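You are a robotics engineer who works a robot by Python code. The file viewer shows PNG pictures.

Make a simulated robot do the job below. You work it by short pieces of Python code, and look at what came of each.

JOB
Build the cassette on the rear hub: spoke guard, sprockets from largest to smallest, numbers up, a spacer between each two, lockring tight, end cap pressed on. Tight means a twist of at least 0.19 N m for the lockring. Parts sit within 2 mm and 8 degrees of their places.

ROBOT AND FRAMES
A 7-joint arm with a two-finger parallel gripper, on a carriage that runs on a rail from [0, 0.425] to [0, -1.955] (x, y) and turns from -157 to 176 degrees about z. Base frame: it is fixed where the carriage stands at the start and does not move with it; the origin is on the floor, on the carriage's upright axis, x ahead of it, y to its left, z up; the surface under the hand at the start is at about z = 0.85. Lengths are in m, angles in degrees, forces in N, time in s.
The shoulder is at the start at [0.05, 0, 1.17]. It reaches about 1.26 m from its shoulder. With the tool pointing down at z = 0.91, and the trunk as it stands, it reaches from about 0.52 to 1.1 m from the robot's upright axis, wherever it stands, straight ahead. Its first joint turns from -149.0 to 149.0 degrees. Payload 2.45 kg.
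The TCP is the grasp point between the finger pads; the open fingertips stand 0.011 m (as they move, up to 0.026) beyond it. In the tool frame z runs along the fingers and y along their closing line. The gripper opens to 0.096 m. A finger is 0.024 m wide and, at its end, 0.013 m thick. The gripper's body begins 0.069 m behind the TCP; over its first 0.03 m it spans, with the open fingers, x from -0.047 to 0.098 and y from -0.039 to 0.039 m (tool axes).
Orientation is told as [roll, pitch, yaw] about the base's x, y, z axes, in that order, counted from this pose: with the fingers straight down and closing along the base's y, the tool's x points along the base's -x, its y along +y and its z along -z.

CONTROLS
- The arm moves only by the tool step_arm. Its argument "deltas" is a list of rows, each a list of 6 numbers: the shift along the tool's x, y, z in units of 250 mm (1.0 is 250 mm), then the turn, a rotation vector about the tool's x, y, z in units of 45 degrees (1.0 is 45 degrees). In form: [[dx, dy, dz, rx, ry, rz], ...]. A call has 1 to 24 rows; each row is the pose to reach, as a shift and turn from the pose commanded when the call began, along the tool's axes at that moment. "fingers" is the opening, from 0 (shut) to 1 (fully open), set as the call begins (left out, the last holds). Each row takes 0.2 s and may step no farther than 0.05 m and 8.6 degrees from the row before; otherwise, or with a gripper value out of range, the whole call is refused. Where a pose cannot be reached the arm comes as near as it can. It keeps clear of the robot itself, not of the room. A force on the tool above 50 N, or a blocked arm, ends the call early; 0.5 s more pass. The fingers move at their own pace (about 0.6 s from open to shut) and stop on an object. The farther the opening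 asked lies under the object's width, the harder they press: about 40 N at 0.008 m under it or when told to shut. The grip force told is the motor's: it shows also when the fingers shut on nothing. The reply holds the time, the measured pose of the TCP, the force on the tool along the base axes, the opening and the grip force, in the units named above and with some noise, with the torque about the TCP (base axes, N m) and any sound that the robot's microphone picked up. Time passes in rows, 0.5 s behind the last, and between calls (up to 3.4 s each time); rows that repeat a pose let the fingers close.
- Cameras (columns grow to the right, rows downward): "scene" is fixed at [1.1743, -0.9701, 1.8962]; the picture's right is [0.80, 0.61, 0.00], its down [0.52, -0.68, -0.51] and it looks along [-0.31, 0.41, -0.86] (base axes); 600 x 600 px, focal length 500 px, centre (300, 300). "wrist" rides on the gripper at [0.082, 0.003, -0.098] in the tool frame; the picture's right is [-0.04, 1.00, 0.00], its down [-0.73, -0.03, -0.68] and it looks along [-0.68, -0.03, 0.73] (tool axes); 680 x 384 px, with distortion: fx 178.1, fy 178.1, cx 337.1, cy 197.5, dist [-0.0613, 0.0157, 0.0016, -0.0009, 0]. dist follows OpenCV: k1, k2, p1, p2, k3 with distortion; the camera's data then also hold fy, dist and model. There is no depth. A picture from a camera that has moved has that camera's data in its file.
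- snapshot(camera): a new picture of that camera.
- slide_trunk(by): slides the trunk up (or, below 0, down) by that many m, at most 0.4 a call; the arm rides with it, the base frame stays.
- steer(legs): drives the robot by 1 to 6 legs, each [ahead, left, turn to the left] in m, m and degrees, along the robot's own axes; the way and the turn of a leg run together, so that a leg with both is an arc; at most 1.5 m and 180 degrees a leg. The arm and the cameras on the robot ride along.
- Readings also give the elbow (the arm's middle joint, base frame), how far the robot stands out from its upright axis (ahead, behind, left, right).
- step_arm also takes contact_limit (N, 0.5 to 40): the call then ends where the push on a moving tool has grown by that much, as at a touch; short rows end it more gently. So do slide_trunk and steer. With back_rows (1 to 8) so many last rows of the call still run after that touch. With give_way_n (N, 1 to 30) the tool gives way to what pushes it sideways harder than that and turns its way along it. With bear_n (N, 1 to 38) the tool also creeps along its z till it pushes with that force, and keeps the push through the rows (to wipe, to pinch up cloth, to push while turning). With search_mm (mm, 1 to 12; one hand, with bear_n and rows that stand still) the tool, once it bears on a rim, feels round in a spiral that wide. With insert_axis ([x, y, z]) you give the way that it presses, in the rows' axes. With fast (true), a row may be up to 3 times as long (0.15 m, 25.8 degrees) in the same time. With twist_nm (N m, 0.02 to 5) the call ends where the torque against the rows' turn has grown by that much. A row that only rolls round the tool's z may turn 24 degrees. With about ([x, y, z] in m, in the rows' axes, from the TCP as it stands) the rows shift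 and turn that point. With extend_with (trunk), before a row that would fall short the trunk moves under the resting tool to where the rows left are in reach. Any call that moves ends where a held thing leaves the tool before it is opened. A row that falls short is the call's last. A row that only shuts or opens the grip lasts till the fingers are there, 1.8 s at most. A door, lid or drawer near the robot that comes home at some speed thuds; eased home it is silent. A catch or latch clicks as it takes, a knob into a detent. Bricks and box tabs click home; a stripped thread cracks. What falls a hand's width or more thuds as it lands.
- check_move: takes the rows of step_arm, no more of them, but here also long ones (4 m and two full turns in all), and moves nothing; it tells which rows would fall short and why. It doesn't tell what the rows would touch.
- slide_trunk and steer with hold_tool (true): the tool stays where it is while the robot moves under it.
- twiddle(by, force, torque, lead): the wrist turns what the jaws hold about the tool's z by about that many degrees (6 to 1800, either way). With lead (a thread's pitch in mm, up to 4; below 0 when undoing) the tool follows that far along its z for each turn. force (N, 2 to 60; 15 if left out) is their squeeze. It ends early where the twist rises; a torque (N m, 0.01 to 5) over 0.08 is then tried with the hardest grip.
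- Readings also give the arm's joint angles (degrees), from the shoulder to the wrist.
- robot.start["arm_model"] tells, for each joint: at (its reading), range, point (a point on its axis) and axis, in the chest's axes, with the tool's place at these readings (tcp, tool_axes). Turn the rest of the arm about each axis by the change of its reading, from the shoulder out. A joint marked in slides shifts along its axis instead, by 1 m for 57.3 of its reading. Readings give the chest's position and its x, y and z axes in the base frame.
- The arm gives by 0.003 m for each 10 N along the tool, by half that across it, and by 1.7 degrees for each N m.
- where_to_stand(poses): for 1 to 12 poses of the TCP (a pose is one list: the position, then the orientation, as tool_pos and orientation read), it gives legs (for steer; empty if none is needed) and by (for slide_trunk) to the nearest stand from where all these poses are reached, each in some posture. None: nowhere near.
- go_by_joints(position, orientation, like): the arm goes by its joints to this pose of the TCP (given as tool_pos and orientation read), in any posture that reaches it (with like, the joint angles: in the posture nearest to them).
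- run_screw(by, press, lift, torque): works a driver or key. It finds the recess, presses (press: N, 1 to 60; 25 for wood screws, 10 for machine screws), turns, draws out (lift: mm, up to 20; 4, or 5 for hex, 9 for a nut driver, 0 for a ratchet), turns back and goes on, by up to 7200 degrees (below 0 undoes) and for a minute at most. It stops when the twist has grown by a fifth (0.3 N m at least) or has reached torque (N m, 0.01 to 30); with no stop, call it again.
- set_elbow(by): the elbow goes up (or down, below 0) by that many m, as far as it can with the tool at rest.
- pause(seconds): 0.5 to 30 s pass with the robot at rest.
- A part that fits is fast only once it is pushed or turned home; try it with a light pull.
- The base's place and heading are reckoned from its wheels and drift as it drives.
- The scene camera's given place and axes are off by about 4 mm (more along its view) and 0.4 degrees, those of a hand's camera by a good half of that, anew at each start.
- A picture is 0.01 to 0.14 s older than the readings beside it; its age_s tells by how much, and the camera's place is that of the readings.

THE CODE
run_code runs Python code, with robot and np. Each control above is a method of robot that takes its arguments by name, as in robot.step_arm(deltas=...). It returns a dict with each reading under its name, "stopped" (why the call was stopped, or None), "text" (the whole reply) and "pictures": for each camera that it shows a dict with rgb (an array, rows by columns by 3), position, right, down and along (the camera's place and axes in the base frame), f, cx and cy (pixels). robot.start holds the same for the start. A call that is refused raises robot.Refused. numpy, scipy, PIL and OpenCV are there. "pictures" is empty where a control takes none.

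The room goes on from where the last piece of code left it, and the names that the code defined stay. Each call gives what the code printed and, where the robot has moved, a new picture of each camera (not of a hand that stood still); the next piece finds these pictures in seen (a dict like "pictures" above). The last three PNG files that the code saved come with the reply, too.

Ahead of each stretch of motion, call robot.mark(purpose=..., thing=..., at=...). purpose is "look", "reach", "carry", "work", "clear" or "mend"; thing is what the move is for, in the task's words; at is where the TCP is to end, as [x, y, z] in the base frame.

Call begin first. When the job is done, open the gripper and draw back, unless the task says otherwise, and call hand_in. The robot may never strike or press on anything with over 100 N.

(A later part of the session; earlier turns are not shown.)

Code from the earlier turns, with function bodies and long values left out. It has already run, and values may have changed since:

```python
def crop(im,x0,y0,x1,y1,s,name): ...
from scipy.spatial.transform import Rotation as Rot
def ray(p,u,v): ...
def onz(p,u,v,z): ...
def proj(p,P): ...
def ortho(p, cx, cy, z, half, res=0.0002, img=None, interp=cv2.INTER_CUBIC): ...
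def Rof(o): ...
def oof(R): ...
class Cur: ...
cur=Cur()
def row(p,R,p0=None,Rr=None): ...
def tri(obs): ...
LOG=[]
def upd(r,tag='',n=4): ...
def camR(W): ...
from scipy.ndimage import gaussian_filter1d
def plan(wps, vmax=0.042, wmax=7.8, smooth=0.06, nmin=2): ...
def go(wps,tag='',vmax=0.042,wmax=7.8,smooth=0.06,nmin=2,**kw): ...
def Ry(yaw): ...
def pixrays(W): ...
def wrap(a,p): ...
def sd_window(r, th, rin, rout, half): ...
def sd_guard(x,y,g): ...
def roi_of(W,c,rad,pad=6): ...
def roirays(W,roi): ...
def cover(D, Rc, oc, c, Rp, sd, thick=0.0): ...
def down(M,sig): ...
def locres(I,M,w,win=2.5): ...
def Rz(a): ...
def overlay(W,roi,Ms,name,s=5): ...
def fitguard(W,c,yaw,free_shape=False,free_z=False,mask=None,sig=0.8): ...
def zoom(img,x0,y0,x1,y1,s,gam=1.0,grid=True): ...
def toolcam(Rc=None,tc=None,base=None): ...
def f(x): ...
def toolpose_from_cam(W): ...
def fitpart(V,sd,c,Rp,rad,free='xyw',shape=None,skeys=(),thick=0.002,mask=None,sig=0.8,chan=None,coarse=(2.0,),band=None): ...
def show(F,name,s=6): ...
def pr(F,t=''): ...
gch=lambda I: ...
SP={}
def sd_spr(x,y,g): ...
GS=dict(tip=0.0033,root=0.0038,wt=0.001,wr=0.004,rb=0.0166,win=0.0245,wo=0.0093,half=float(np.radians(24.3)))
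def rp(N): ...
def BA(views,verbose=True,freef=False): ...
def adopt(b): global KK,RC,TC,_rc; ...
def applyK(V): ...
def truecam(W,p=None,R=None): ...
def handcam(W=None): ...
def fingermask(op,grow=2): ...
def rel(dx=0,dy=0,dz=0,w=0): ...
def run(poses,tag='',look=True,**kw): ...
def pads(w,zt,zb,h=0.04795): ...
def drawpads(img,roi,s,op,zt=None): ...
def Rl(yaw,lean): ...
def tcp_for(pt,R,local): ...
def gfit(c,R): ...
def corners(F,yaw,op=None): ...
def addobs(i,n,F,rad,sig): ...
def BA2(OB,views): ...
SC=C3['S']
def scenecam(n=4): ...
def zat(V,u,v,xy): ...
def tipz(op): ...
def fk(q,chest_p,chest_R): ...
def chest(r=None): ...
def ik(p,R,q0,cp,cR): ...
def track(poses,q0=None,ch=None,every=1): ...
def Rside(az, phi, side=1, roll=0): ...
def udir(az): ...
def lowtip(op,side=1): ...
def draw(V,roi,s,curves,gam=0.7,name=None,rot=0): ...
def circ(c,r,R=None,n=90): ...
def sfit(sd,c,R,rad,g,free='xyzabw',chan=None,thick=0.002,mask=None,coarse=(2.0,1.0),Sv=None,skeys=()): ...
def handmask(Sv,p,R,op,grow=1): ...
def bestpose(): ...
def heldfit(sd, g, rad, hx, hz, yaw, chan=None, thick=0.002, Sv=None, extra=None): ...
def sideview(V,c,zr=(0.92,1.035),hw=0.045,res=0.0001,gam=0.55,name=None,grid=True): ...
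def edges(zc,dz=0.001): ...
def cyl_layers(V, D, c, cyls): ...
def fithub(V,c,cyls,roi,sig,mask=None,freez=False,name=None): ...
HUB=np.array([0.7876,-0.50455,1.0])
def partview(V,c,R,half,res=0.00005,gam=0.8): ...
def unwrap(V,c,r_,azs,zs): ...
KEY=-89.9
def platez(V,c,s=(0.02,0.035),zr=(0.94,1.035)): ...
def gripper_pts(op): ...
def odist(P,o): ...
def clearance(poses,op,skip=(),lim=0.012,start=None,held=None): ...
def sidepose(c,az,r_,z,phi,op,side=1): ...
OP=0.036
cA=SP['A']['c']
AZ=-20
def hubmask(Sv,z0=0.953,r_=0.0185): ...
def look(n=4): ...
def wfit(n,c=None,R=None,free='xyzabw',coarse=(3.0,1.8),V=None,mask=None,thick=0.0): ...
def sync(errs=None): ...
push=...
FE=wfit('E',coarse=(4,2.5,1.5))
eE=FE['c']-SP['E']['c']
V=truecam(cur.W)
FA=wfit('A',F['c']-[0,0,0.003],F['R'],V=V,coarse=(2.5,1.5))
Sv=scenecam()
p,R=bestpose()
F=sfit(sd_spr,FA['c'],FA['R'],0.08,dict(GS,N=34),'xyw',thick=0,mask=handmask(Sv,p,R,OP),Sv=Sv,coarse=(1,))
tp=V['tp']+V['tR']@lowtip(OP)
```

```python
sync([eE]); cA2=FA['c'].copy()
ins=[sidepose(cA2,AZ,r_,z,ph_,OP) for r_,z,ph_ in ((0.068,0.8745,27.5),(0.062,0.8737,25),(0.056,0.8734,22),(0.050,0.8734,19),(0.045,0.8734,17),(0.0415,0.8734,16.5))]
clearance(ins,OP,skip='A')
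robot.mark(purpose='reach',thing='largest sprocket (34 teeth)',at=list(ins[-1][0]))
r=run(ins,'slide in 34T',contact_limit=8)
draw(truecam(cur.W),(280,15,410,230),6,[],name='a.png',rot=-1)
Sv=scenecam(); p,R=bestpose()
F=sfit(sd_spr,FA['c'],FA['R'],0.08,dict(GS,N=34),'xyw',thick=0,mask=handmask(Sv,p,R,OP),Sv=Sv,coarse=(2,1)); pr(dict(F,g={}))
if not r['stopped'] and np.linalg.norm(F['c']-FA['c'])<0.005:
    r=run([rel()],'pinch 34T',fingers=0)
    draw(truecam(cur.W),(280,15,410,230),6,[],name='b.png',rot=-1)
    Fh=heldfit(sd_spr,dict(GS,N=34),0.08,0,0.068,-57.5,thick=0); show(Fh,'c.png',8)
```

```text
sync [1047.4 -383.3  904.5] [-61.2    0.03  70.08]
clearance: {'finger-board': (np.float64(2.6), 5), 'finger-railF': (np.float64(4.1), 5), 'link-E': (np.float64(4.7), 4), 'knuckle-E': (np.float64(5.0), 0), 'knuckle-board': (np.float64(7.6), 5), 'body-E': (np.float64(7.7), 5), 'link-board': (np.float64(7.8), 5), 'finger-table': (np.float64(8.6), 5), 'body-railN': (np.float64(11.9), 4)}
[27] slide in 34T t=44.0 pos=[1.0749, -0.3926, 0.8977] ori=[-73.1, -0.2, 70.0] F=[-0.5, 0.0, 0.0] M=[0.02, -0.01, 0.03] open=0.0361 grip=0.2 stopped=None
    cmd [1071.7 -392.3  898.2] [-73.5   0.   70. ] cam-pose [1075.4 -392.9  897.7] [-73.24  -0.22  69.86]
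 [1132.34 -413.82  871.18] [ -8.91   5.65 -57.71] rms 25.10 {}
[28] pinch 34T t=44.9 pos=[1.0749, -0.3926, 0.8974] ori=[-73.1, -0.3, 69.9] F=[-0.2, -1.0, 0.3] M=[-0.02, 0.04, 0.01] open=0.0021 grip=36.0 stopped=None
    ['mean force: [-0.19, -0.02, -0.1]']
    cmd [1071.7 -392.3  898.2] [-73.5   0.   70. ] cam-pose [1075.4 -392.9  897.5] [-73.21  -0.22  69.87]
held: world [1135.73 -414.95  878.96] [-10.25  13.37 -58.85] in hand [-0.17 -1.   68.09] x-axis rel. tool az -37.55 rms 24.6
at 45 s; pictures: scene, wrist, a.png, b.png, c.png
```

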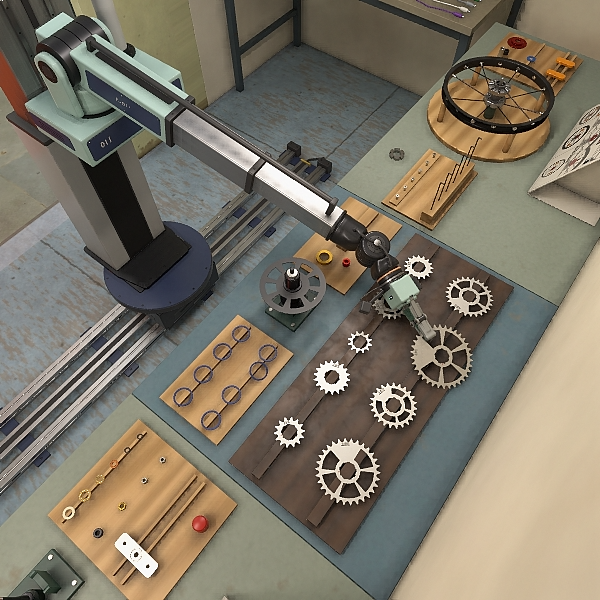

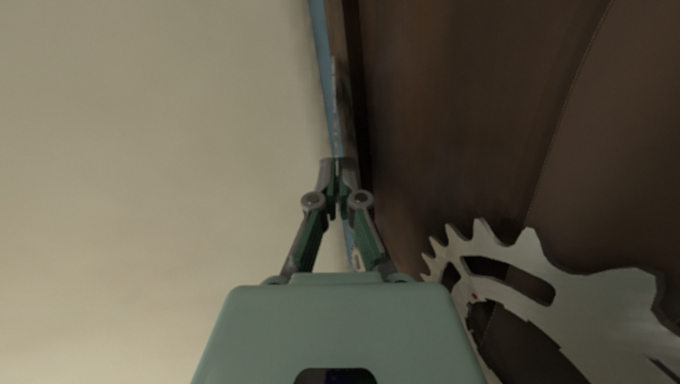

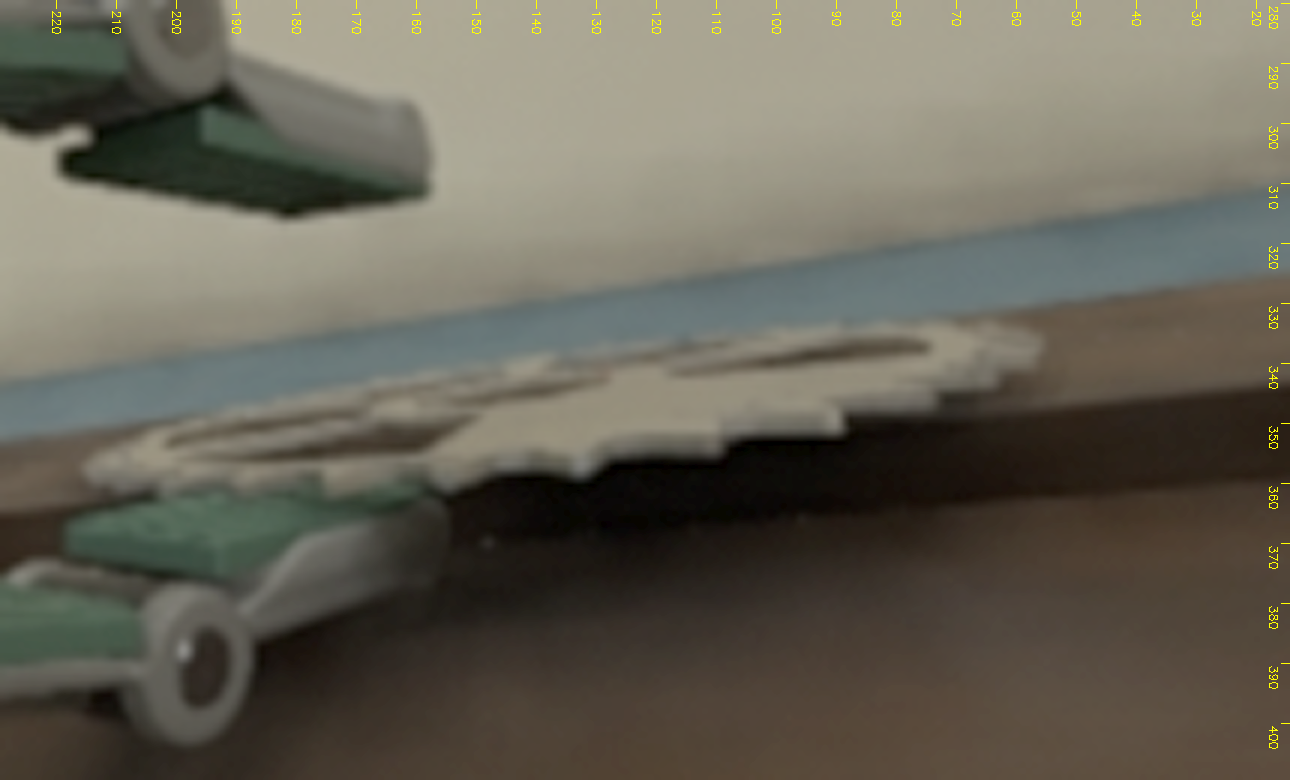

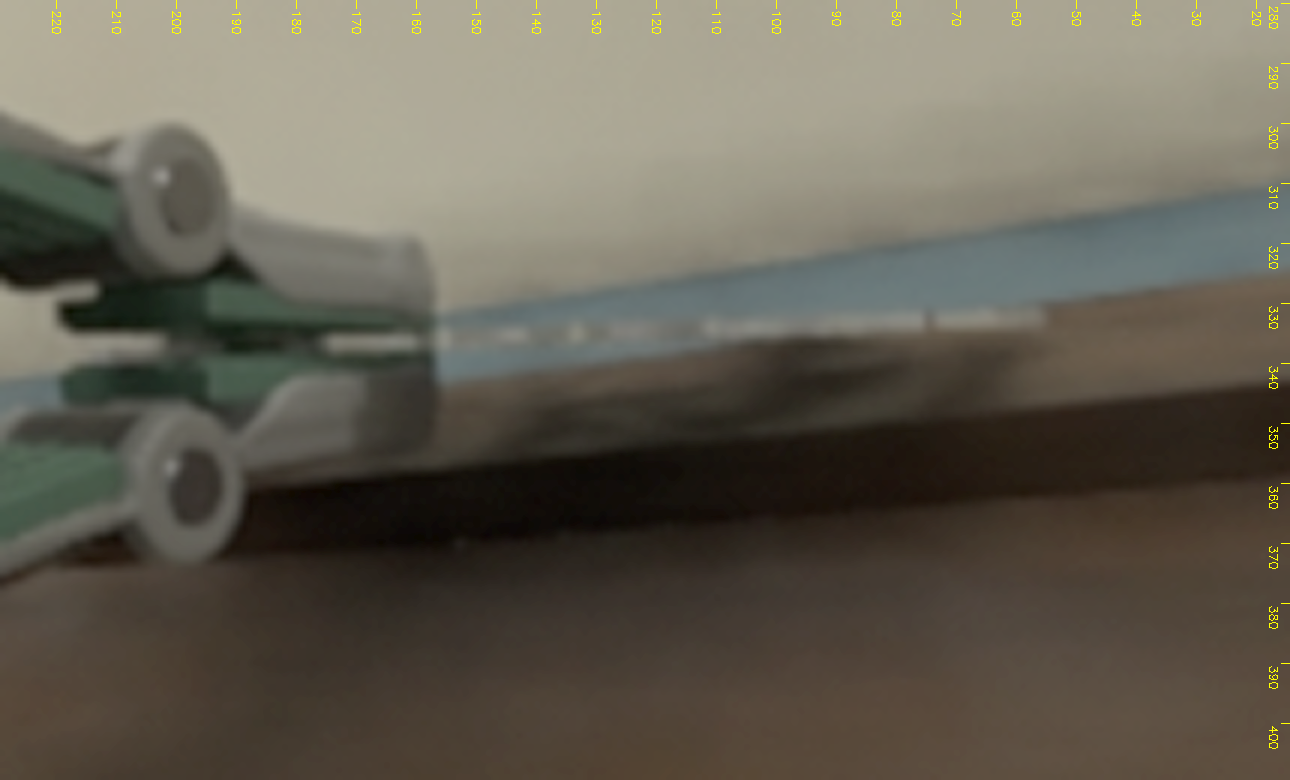

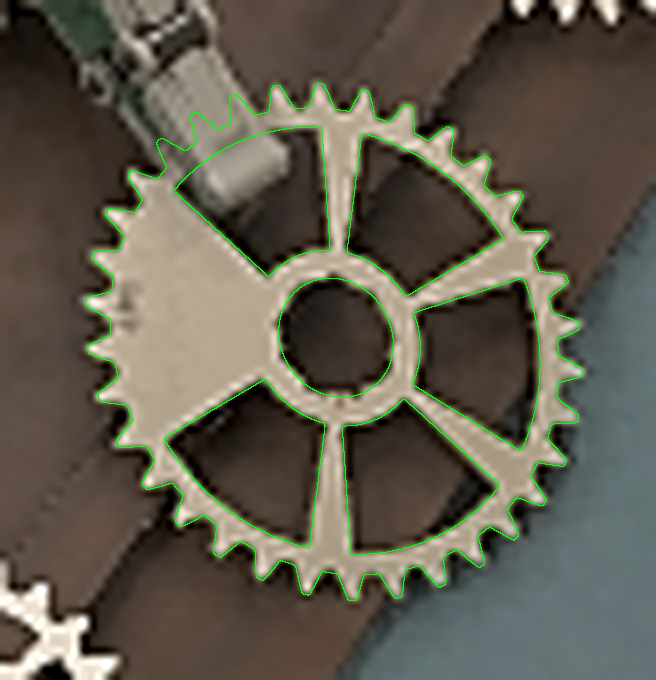

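```python
sync()
def disc(hc,rad,up=-1):
    a=np.linspace(0,2*np.pi,48,endpoint=False); return np.vstack([np.stack([hc[0]+r_*np.cos(a),0*a+0.001,hc[2]+r_*np.sin(a)],1) for r_ in np.linspace(0.016,rad,6)])
azh=KEY-Fh['hang']; Rh=Rside(azh,0); ph=tcp_for(HUB+[0,0,0.026],Rh,Fh['hc']); print(azh,ph)
ps=plan([(cur.p+[-0.008,0.003,0.045],Rside(-21,14)),(np.array([0.93,-0.39,1.02]),Rside(-36,5)),(ph+[0.05,0.015,0.012],Rside(azh+2,0)),(ph,Rh)],vmax=0.038,smooth=0.05)
ps+=[(ph+[0,0,-z],Rh) for z in (0.008,0.018,0.024)]
clearance(ps,0.002,skip='A',held=disc(Fh['hc'],0.072),lim=0.015); track(ps,every=3); print(robot.check_move(deltas=[row(p,R) for p,R in ps])['text'])
```

```text
sync [1074.1 -392.6  897.7] [-73.25  -0.18  69.91]
-52.34767959253106 [ 0.7459 -0.4507  1.025 ]
clearance: {'held-hub': (np.float64(-0.0), 15), 'held-board': (np.float64(4.1), 0), 'held-railF': (np.float64(7.1), 0), 'held-table': (np.float64(7.5), 0), 'finger-railF': (np.float64(9.4), 0), 'body-E': (np.float64(10.2), 0), 'held-axle': (np.float64(11.0), 14), 'link-E': (np.float64(14.3), 0)}
0 [ 1.072 -0.392  0.91 ] [ -7.  76.  11.  11. -81. -25.  -2.] wrist [ 0.876 -0.32   0.969]
3 [ 1.009 -0.39   0.975] [ -9.  79.  10.  10. -88. -35.   5.] wrist [ 0.82  -0.292  1.013]
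6 [ 0.916 -0.395  1.021] [-12.  79.   7.   7. -93. -49.  10.] wrist [ 0.745 -0.264  1.038]
9 [ 0.817 -0.429  1.034] [-13.  78.   5.   5. -96. -61.  13.] wrist [ 0.672 -0.267  1.037]
12 [ 0.746 -0.451  1.025] [-13.  76.   4.   4. -96. -66.  15.] wrist [ 0.614 -0.279  1.025]
15 [ 0.746 -0.451  1.001] [-13.  74.   4.   4. -97. -66.  18.] wrist [ 0.614 -0.279  1.001]
every row is in reach
at 45 s; pictures: scene, wrist
```

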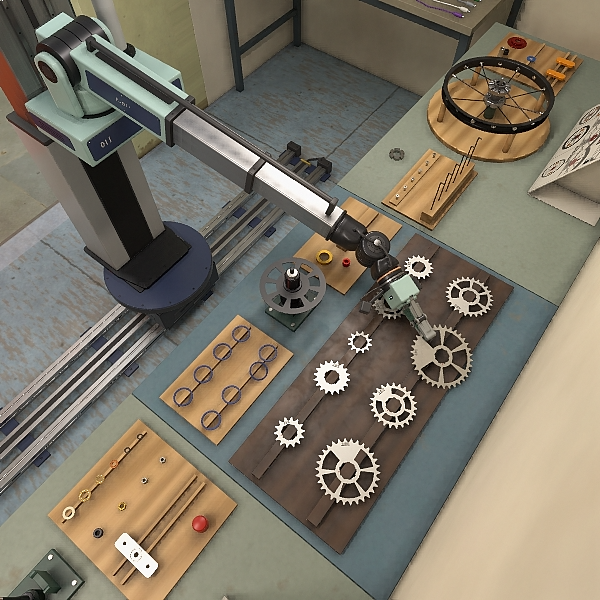

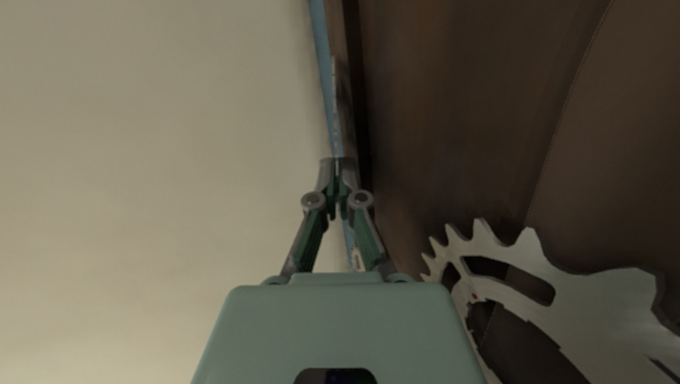

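```python
ps=ps[:-3]+[(ph+[0,0,-z],Rh) for z in (0.007,0.015,0.019)]
robot.mark(purpose='carry',thing='largest sprocket (34 teeth)',at=list(ph-[0,0,0.055]))
r=run(ps,'34T over hub')
def hubside(V,name=None):
    # lateral place of the axis, body width and height of the axle's top, seen against the wall
    o,s_,z_,rgt,img=sideview(V,HUB,zr=(0.945,1.03),hw=0.05,name=name); g=o.mean(2)
    def ed(zc,lo,hi,dz=0.001):
        pr_=g[np.abs(z_-zc)<dz].mean(0); d=gaussian_filter1d(pr_,3,order=1)
        i=np.argmin(np.where((s_<-lo)&(s_>-hi),d,0)); j=np.argmax(np.where((s_>lo)&(s_<hi),d,0)); return s_[i],s_[j]
    a=ed(1.0115,0.0005,0.009); lat=np.mean(a)
    col=g[:,np.abs(s_-lat)<0.002].mean(1); d=gaussian_filter1d(col,3,order=1); k=np.argmin(np.where((z_>1.009)&(z_<1.021),d,0))
    dist=np.linalg.norm((HUB-V['position'])[:2]); zc=V['position'][2]
    # silhouette top is the near (seen from below) or far (from above) edge
    zt=zc+(z_[k]-zc)*((dist-0.0036)/dist if z_[k]>zc else (dist+0.0036)/dist)
    b=ed(0.9885,0.011,0.023)
    return dict(lat=lat,wax=a[1]-a[0],ztop=zt,body=np.array(b),rgt=rgt)
for i in (20,21,22):
    V=truecam(LOG[i]); h=hubside(V); print(i,V['tp'][2],{k:np.round(np.array(v)*1000,2) for k,v in h.items() if k!='rgt'})
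def measure_held(N,Fp,name=True):
    p,R=bestpose(); V=truecam(cur.W,p,R); h=hubside(V,'a.png'); dz=h['ztop']-1.015
    print('wrist',{k:np.round(np.array(v)*1000,2) for k,v in h.items() if k!='rgt'})
    Sv=scenecam(); g=dict(GS,N=N); n=np.array([0,0,1.]); up=-1 if R[2,1]<0 else 1
    c=p+R@Fp['hc']; c[2]-=dz; Rp=R@Fp['hR']
    m=handmask(Sv,p,R,0.002)*hubmask(Sv,min(c[2],0.994),0.0175 if c[2]<0.995 else 0.013)
    F=fitpart(Sv,sd_spr,c,Rp,rp(N)+0.008,'xyw',g,(),thick=0,mask=m,sig=0.5,coarse=(2.0,1.0))
    e=F['c']-HUB; print('top z %.1f'%(c[2]*1000),'offset',(e[:2]*1000).round(2),'yaw err %.2f'%(F['ori'][2]-KEY),'tilt',F['ori'][:2].round(2),'rms %.1f'%F['rms'])
    print('lateral: scene %.2f  wrist(with stored grip) %.2f'%(e@h['rgt']*1000,((p+R@Fp['hc']-HUB)@h['rgt']-h['lat'])*1000))
    show(F,'b.png',9); F['e']=e; return F
Fm=measure_held(34,Fh)
```

```text
[29] 34T over hub t=48.5 pos=[0.7481, -0.4504, 1.0067] ori=[-90.2, 0.4, 37.6] F=[-0.9, 0.6, -0.9] M=[0.04, 0.02, 0.01] open=0.0021 grip=36.6 stopped=None
    cmd [ 745.9 -450.7 1006. ] [-90.     0.    37.65] cam-pose [ 746.7 -450.8 1006.7] [-90.29   0.29  37.67]
20 1.0286705551505828 {'lat': np.float64(1.25), 'wax': np.float64(8.8), 'ztop': np.float64(1016.16), 'body': array([-15.75,  18.25])}
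21 0.9592328859856347 {'lat': np.float64(2.35), 'wax': np.float64(9.2), 'ztop': np.float64(1015.63), 'body': array([-14.55,  18.85])}
22 0.9510518589055648 {'lat': np.float64(1.3), 'wax': np.float64(9.1), 'ztop': np.float64(1014.58), 'body': array([-15.75,  17.75])}
wrist {'lat': np.float64(1.35), 'wax': np.float64(8.8), 'ztop': np.float64(1014.24), 'body': array([-14.75,  18.25])}
top z 1008.6 offset [ 3.1 -2.5] yaw err 0.01 tilt [-0.05 -0.41] rms 35.9
lateral: scene 0.92  wrist(with stored grip) -1.76
at 48 s; pictures: scene, wrist, a.png, b.png
```

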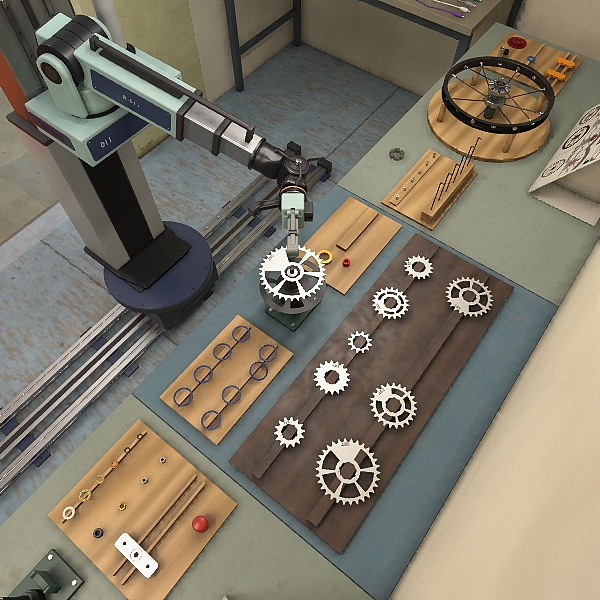

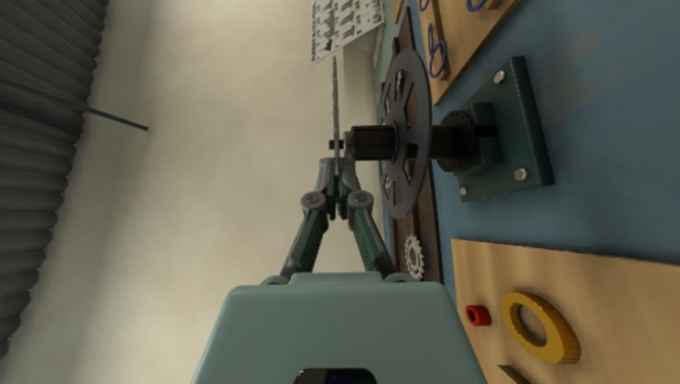

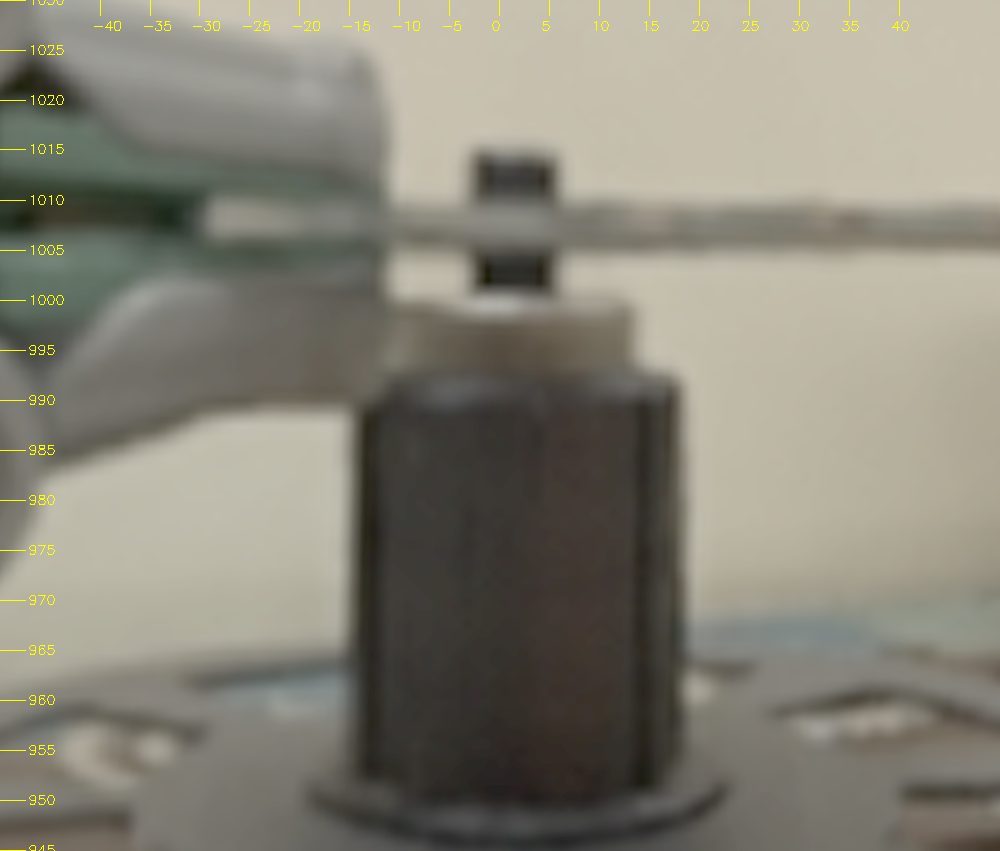

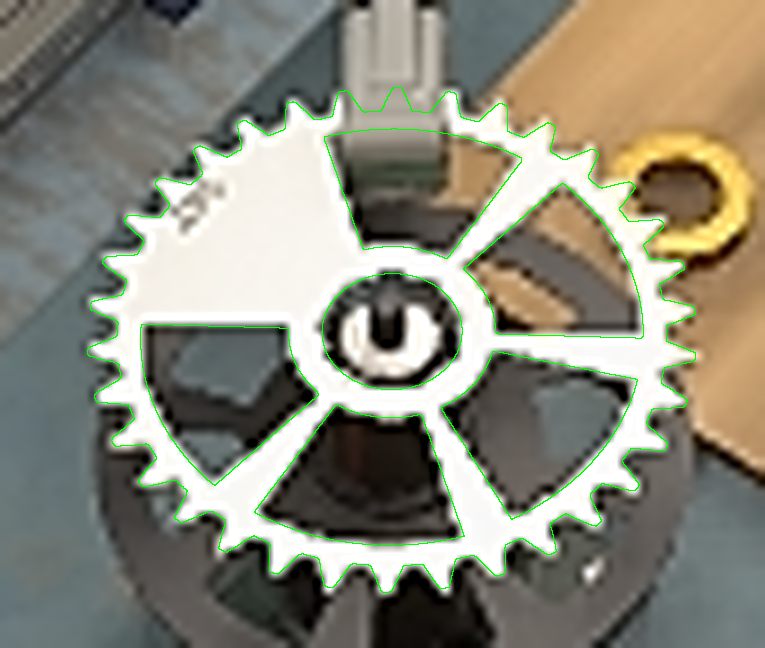

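```python
def correct_held(Fm,ztop,n=3,**kw):
    q,Q=toolpose_from_cam(cur.W); cur.R=Q
    c_now=Fm['c']; hc=Fh['hc']; az=np.degrees(np.arctan2(Q[1,2],Q[0,2]))-(Fm['ori'][2]-KEY)
    Rt=Rside(az,0,1 if Q[2,1]<0 else -1); piv=cur.p+cur.R@hc
    d=np.r_[HUB[:2]-c_now[:2],ztop-c_now[2]]
    ps=[(piv+d*[min(1,(i+1)/max(n-1,1)),min(1,(i+1)/max(n-1,1)),(i+1)/n]-Rt@hc,Rt) for i in range(n)]
    return run(ps,'centre on hub',**kw)
r=correct_held(Fm,0.9985,n=4,contact_limit=4)
Fm=measure_held(34,Fh)
```

```text
[30] centre on hub t=49.7 pos=[0.743, -0.4476, 0.9979] ori=[-89.7, -0.2, 37.7] F=[-0.6, 0.3, -0.8] M=[0.04, 0.04, 0.03] open=0.0021 grip=37.3 stopped=None
    cmd [ 742.8 -448.2  996.3] [-90.     0.    37.66] cam-pose [ 743.5 -446.8  996.5] [-89.75  -0.21  37.61]
wrist {'lat': np.float64(1.1), 'wax': np.float64(8.9), 'ztop': np.float64(1014.85), 'body': array([-11.55,  18.25])}
top z 997.5 offset [-0.96  1.03] yaw err -0.02 tilt [0.01 0.33] rms 36.2
lateral: scene -0.50  wrist(with stored grip) -2.88
at 50 s; pictures: scene, wrist, a.png, b.png
```

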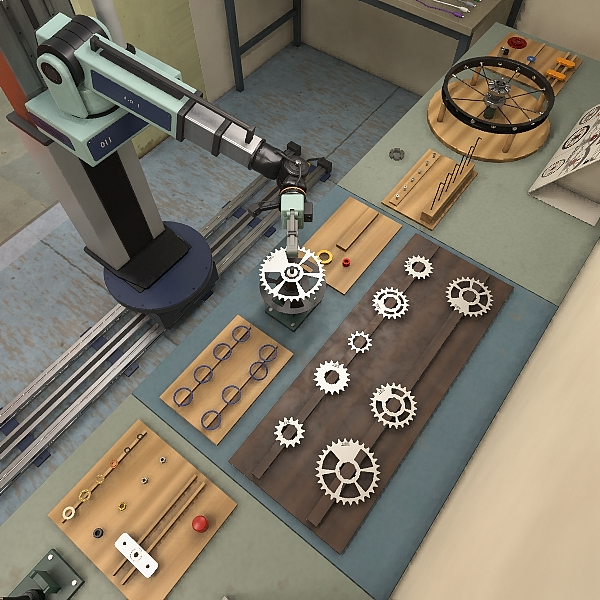

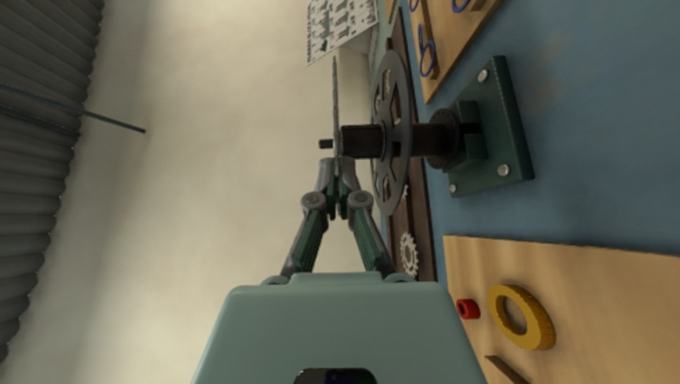

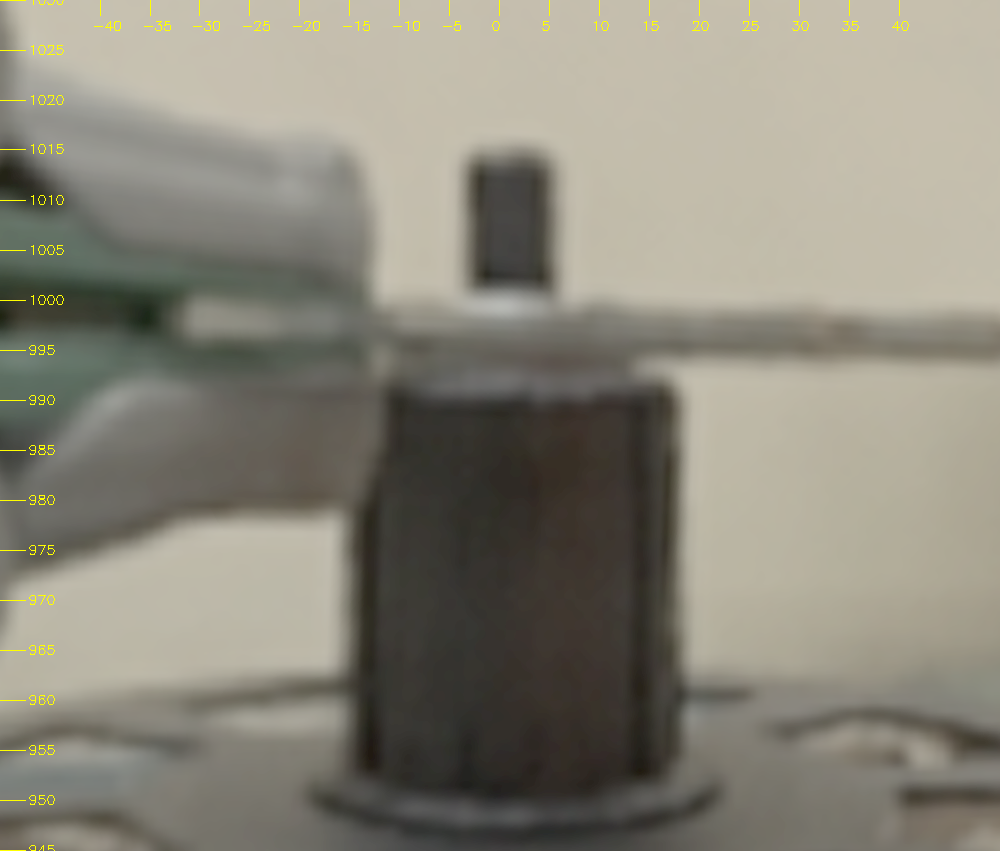

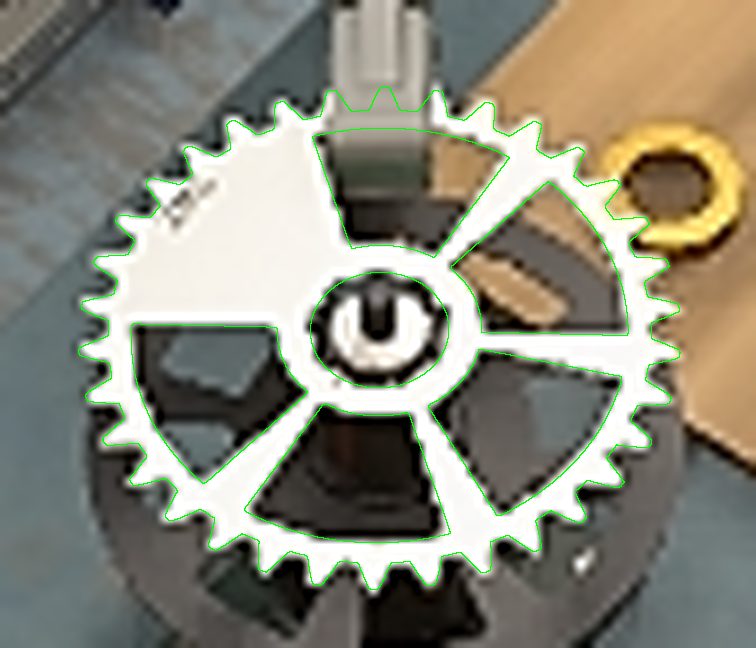

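```python
p0=cur.p+[0.0009,-0.0009,0]
r=run([(p0,cur.R)]+[(p0-[0,0,z],cur.R) for z in (0.0015,0.004,0.007,0.011)],'onto splines',contact_limit=3)
Fm=measure_held(34,Fh)
```

```text
[31] onto splines t=51.1 pos=[0.745, -0.4493, 0.986] ori=[-89.7, -0.2, 37.7] F=[-0.9, -0.6, -0.9] M=[0.06, 0.01, 0.0] open=0.0021 grip=36.1 stopped=None
    cmd [ 743.7 -449.1  985.3] [-90.     0.    37.66] cam-pose [ 745.4 -447.7  986. ] [-89.73  -0.26  37.63]
wrist {'lat': np.float64(0.95), 'wax': np.float64(9.0), 'ztop': np.float64(1014.05), 'body': array([-22.95,  18.05])}
top z 987.4 offset [ 0.54 -0.35] yaw err -0.02 tilt [0.04 0.37] rms 35.2
lateral: scene 0.08  wrist(with stored grip) -2.54
at 51 s; pictures: scene, wrist, a.png, b.png
```

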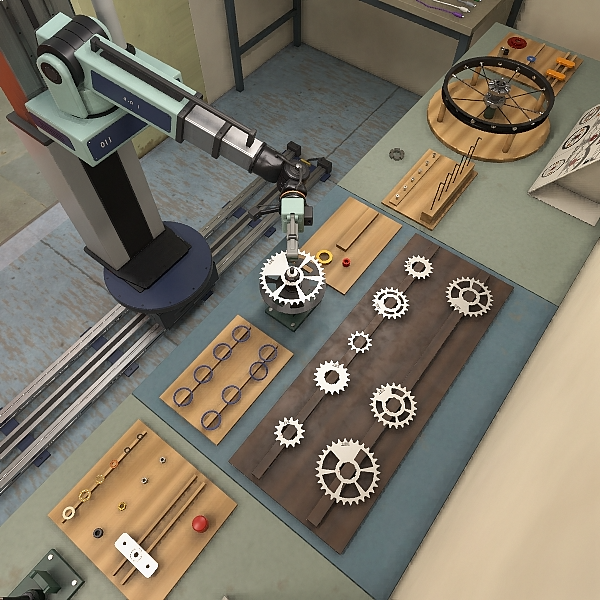

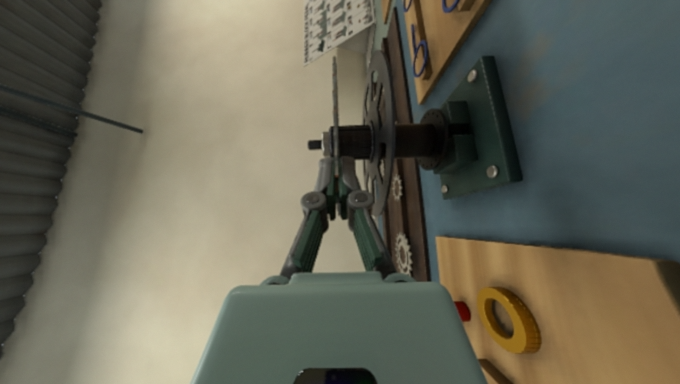

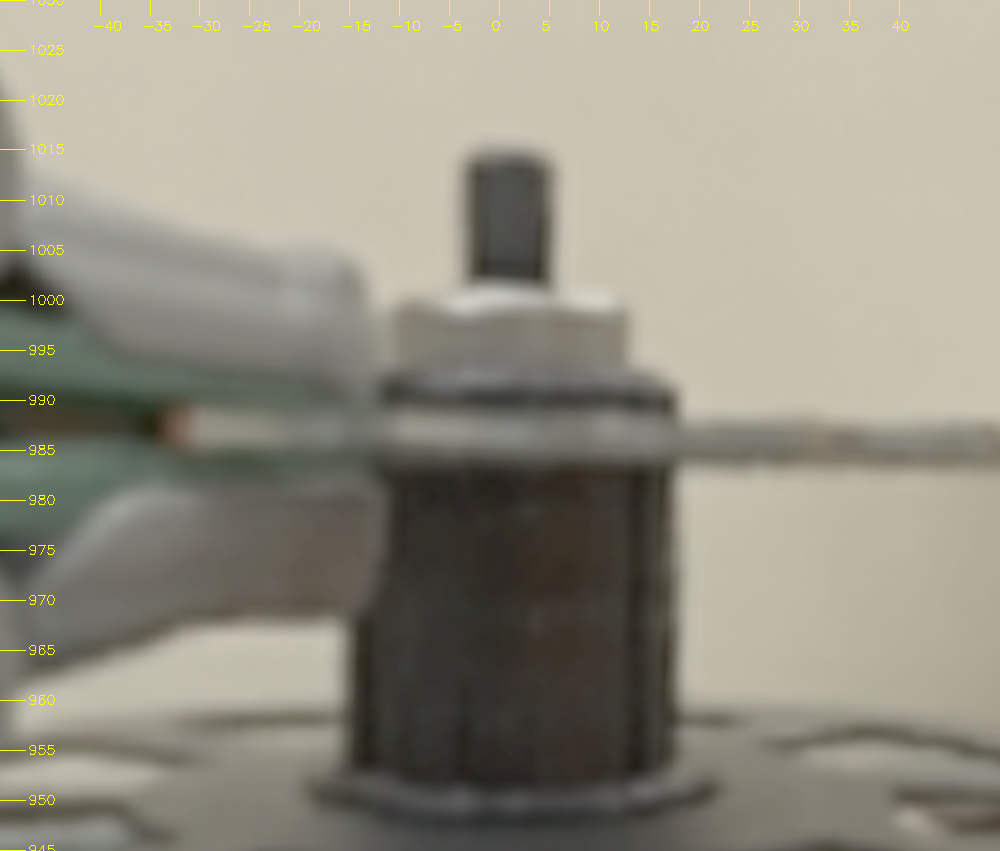

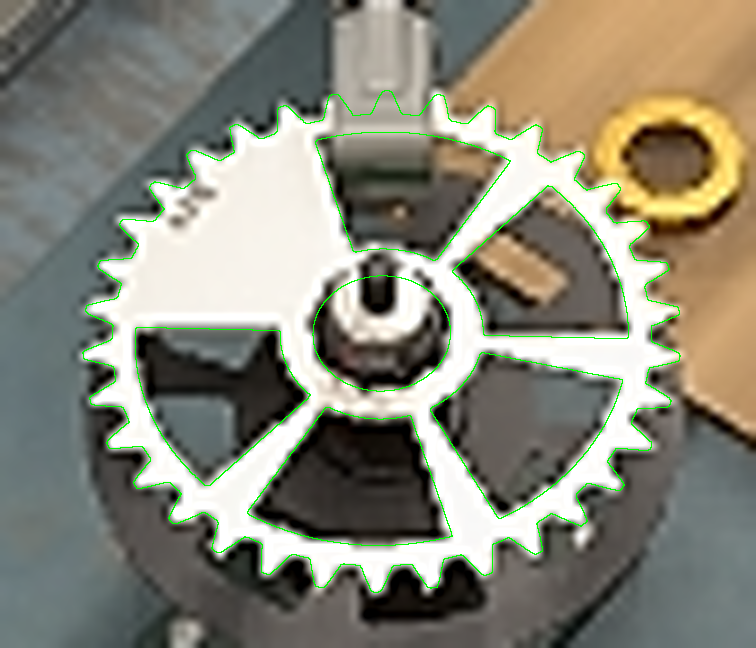

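```python
p0=cur.p+[-0.0003,0.0002,0]
r=run([(p0-[0,0,z],cur.R) for z in (0.004,0.009,0.013,0.0165)],'down the splines',contact_limit=4)
Fm=measure_held(34,Fh)
def sd_ring(x,y,g):
    r=np.hypot(x,y); return np.maximum(r-g['ro'],g['ri']-r)
bch=lambda I: np.stack([I[...,0]-I[...,2],I.mean(2)*0.4],-1)
GR=dict(ro=0.0205,ri=0.0175)
SPC={}
for n,(u_,v_) in dict(n1=(241,333.5),n2=(222.3,351.5),n3=(203,374),n4=(183,396.5),f1=(268,352.8),f2=(258.7,371),f3=(231.5,394.5),f4=(211,420)).items():
    c=onz(SC,u_,v_,0.8730)
    F=fitpart(dict(SC),sd_ring,c,np.eye(3),0.024,'xy' if n!='f2' else 'xyab',GR,('ro','ri') if n!='f2' else (),thick=0.0028,chan=bch,sig=0.45,coarse=(1.2,)); pr(F,n); SPC[n]=F['c']
```

```text
[32] down the splines t=52.4 pos=[0.7449, -0.448, 0.9691] ori=[-89.7, -0.2, 37.7] F=[-0.9, 0.0, -2.1] M=[0.06, 0.03, -0.02] open=0.0021 grip=36.9 stopped=None
    cmd [ 743.4 -448.9  968.8] [-90.     0.    37.66] cam-pose [ 745.5 -448.4  969.5] [-89.57  -0.21  37.72]
wrist {'lat': np.float64(0.9), 'wax': np.float64(8.9), 'ztop': np.float64(1014.91), 'body': array([-14.85,  17.65])}
top z 969.8 offset [ 0.51 -0.01] yaw err 0.06 tilt [-0.09  0.47] rms 36.2
lateral: scene -0.21  wrist(with stored grip) -2.53
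n1 [ 743.94 -641.84  873.  ] [0. 0. 0.] rms 8.64 {'ro': 21.61, 'ri': 15.88}
n2 [ 740.32 -701.37  873.  ] [0. 0. 0.] rms 9.18 {'ro': 21.6, 'ri': 15.91}
n3 [ 743.46 -767.13  873.  ] [0. 0. 0.] rms 8.53 {'ro': 21.48, 'ri': 16.34}
n4 [ 745.17 -831.18  873.  ] [0. 0. 0.] rms 8.20 {'ro': 21.44, 'ri': 16.37}
f1 [ 823.3  -641.59  873.  ] [0. 0. 0.] rms 8.39 {'ro': 21.55, 'ri': 16.15}
f2 [ 835.48 -688.31  873.  ] [28.86  7.6   1.96] rms 8.42 {'ro': 20.5, 'ri': 17.5}
f3 [ 823.7 -764.6  873. ] [0. 0. 0.] rms 8.27 {'ro': 21.44, 'ri': 16.26}
f4 [ 827.31 -832.05  873.  ] [0. 0. 0.] rms 7.73 {'ro': 21.37, 'ri': 16.2}
at 52 s; pictures: scene, wrist, a.png, b.png
```

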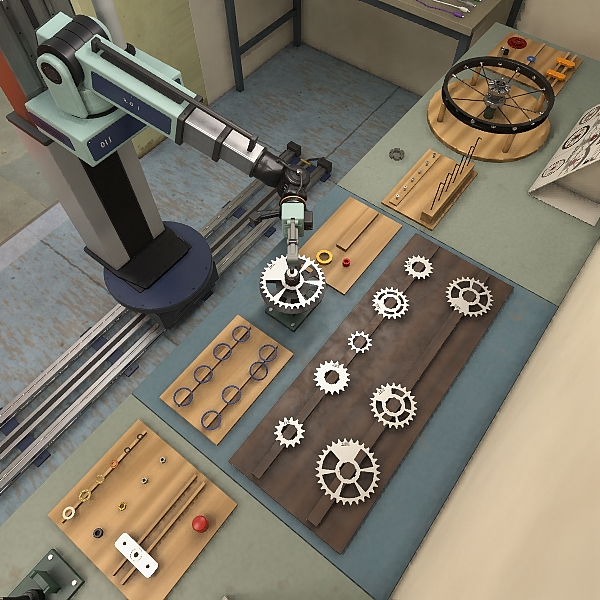

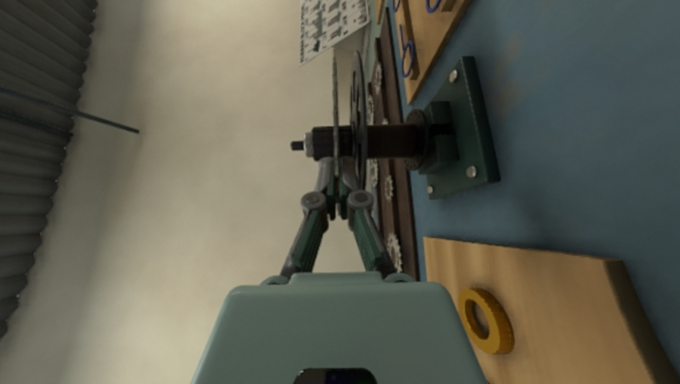

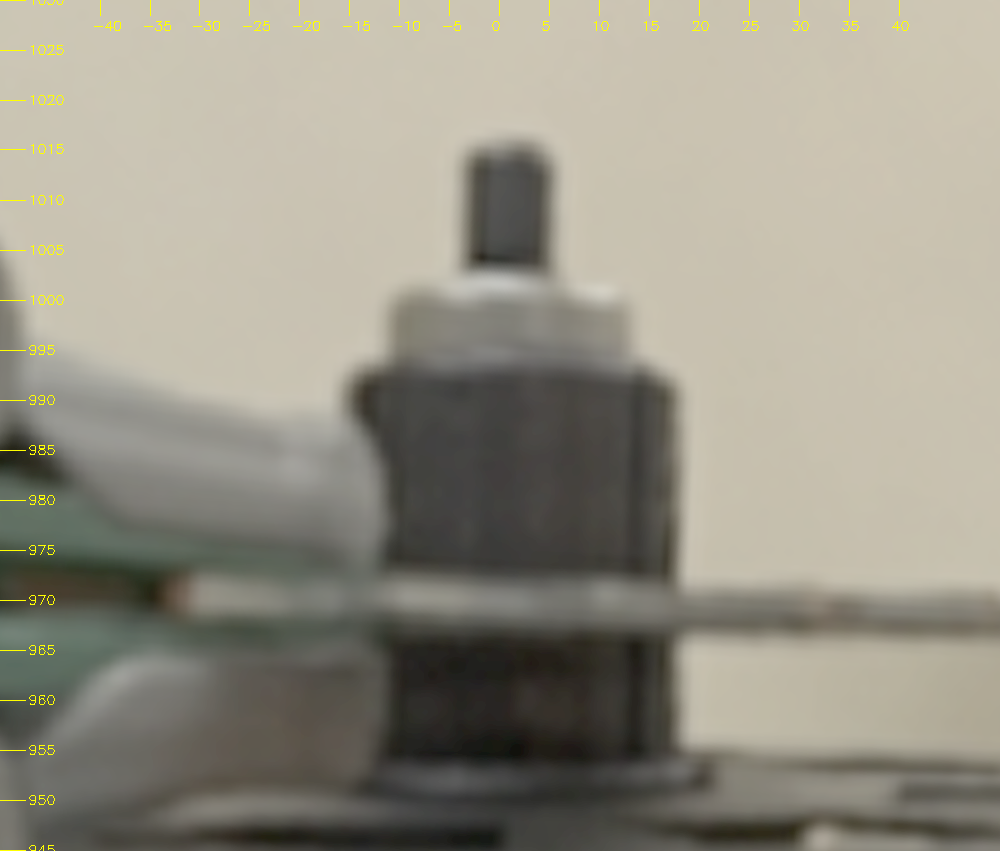

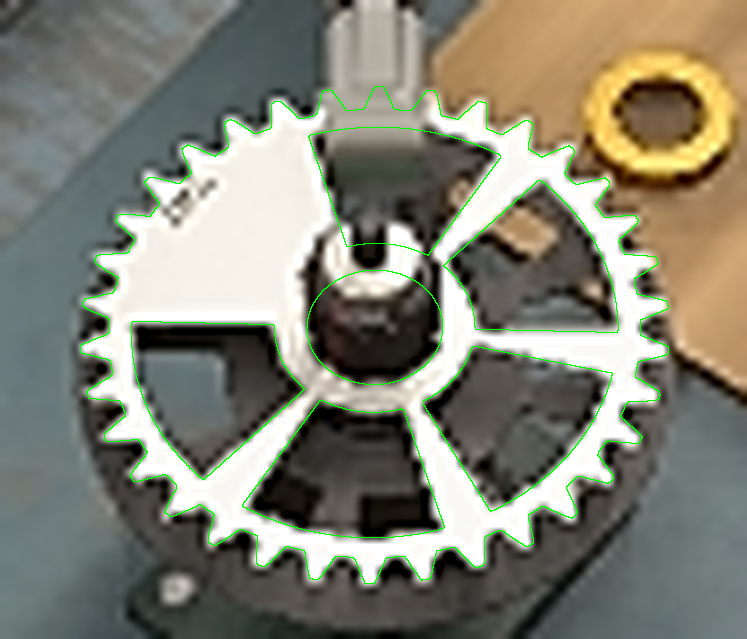

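```python
zt=cur.R[:,2].copy()
robot.mark(purpose='clear',thing='largest sprocket (34 teeth)',at=list(cur.p-zt*0.045))
r=run([rel()],'ease open',fingers=0.006/0.096,look=False)
p0=cur.p.copy()
r=run([(p0-zt*d,cur.R) for d in (0.006,0.018,0.032,0.045)],'draw out')
def check_seat(N,ztop,side=True):
    Sv=scenecam(); p,R=bestpose()
    m=handmask(Sv,p,R,cur.W['opening'])*hubmask(Sv,ztop)
    F=fitpart(Sv,sd_spr,np.r_[HUB[:2],ztop],Rz(KEY),rp(N)+0.008,'xyabw',dict(GS,N=N),(),thick=0,mask=m,sig=0.5,coarse=(2.0,1.0))
    print('seat offset',((F['c']-HUB)[:2]*1000).round(2),'tilt',F['ori'][:2].round(2),'yaw err %.2f'%(F['ori'][2]-KEY),'rms %.1f'%F['rms']); show(F,'b.png',9)
    if side:
        V=truecam(cur.W,p,R); h=hubside(V); V['position']=V['position']-h['rgt']*h['lat']-[0,0,h['ztop']-1.015]
        sideview(V,HUB,zr=(0.935,1.02),hw=0.08,res=0.00011,name='a.png')
    return F
check_seat(34,0.9556);
```

```text
[33] ease open t=53.4 pos=[0.7446, -0.4478, 0.9688] ori=[-89.7, -0.2, 37.7] F=[-1.6, 0.2, 0.6] M=[0.01, 0.02, 0.05] open=0.0056 grip=0.0 stopped=None
    ['mean force: [-0.21, 0.01, 0.3]']
    cmd [ 743.4 -448.9  968.8] [-90.     0.    37.66] cam-pose [ 745.3 -448.2  969.1] [-89.57  -0.19  37.71]
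[34] draw out t=54.7 pos=[0.718, -0.4143, 0.9702] ori=[-89.7, -0.2, 37.7] F=[0.6, 0.7, 0.6] M=[-0.04, 0.01, -0.01] open=0.0056 grip=0.0 stopped=None
    cmd [ 715.9 -413.3  968.8] [-90.     0.    37.66] cam-pose [ 719.2 -412.8  970.8] [-89.74  -0.14  37.68]
seat offset [-0.63  0.76] tilt [0.3  0.03] yaw err 0.71 rms 34.3
at 55 s; pictures: scene, wrist, b.png, a.png
```

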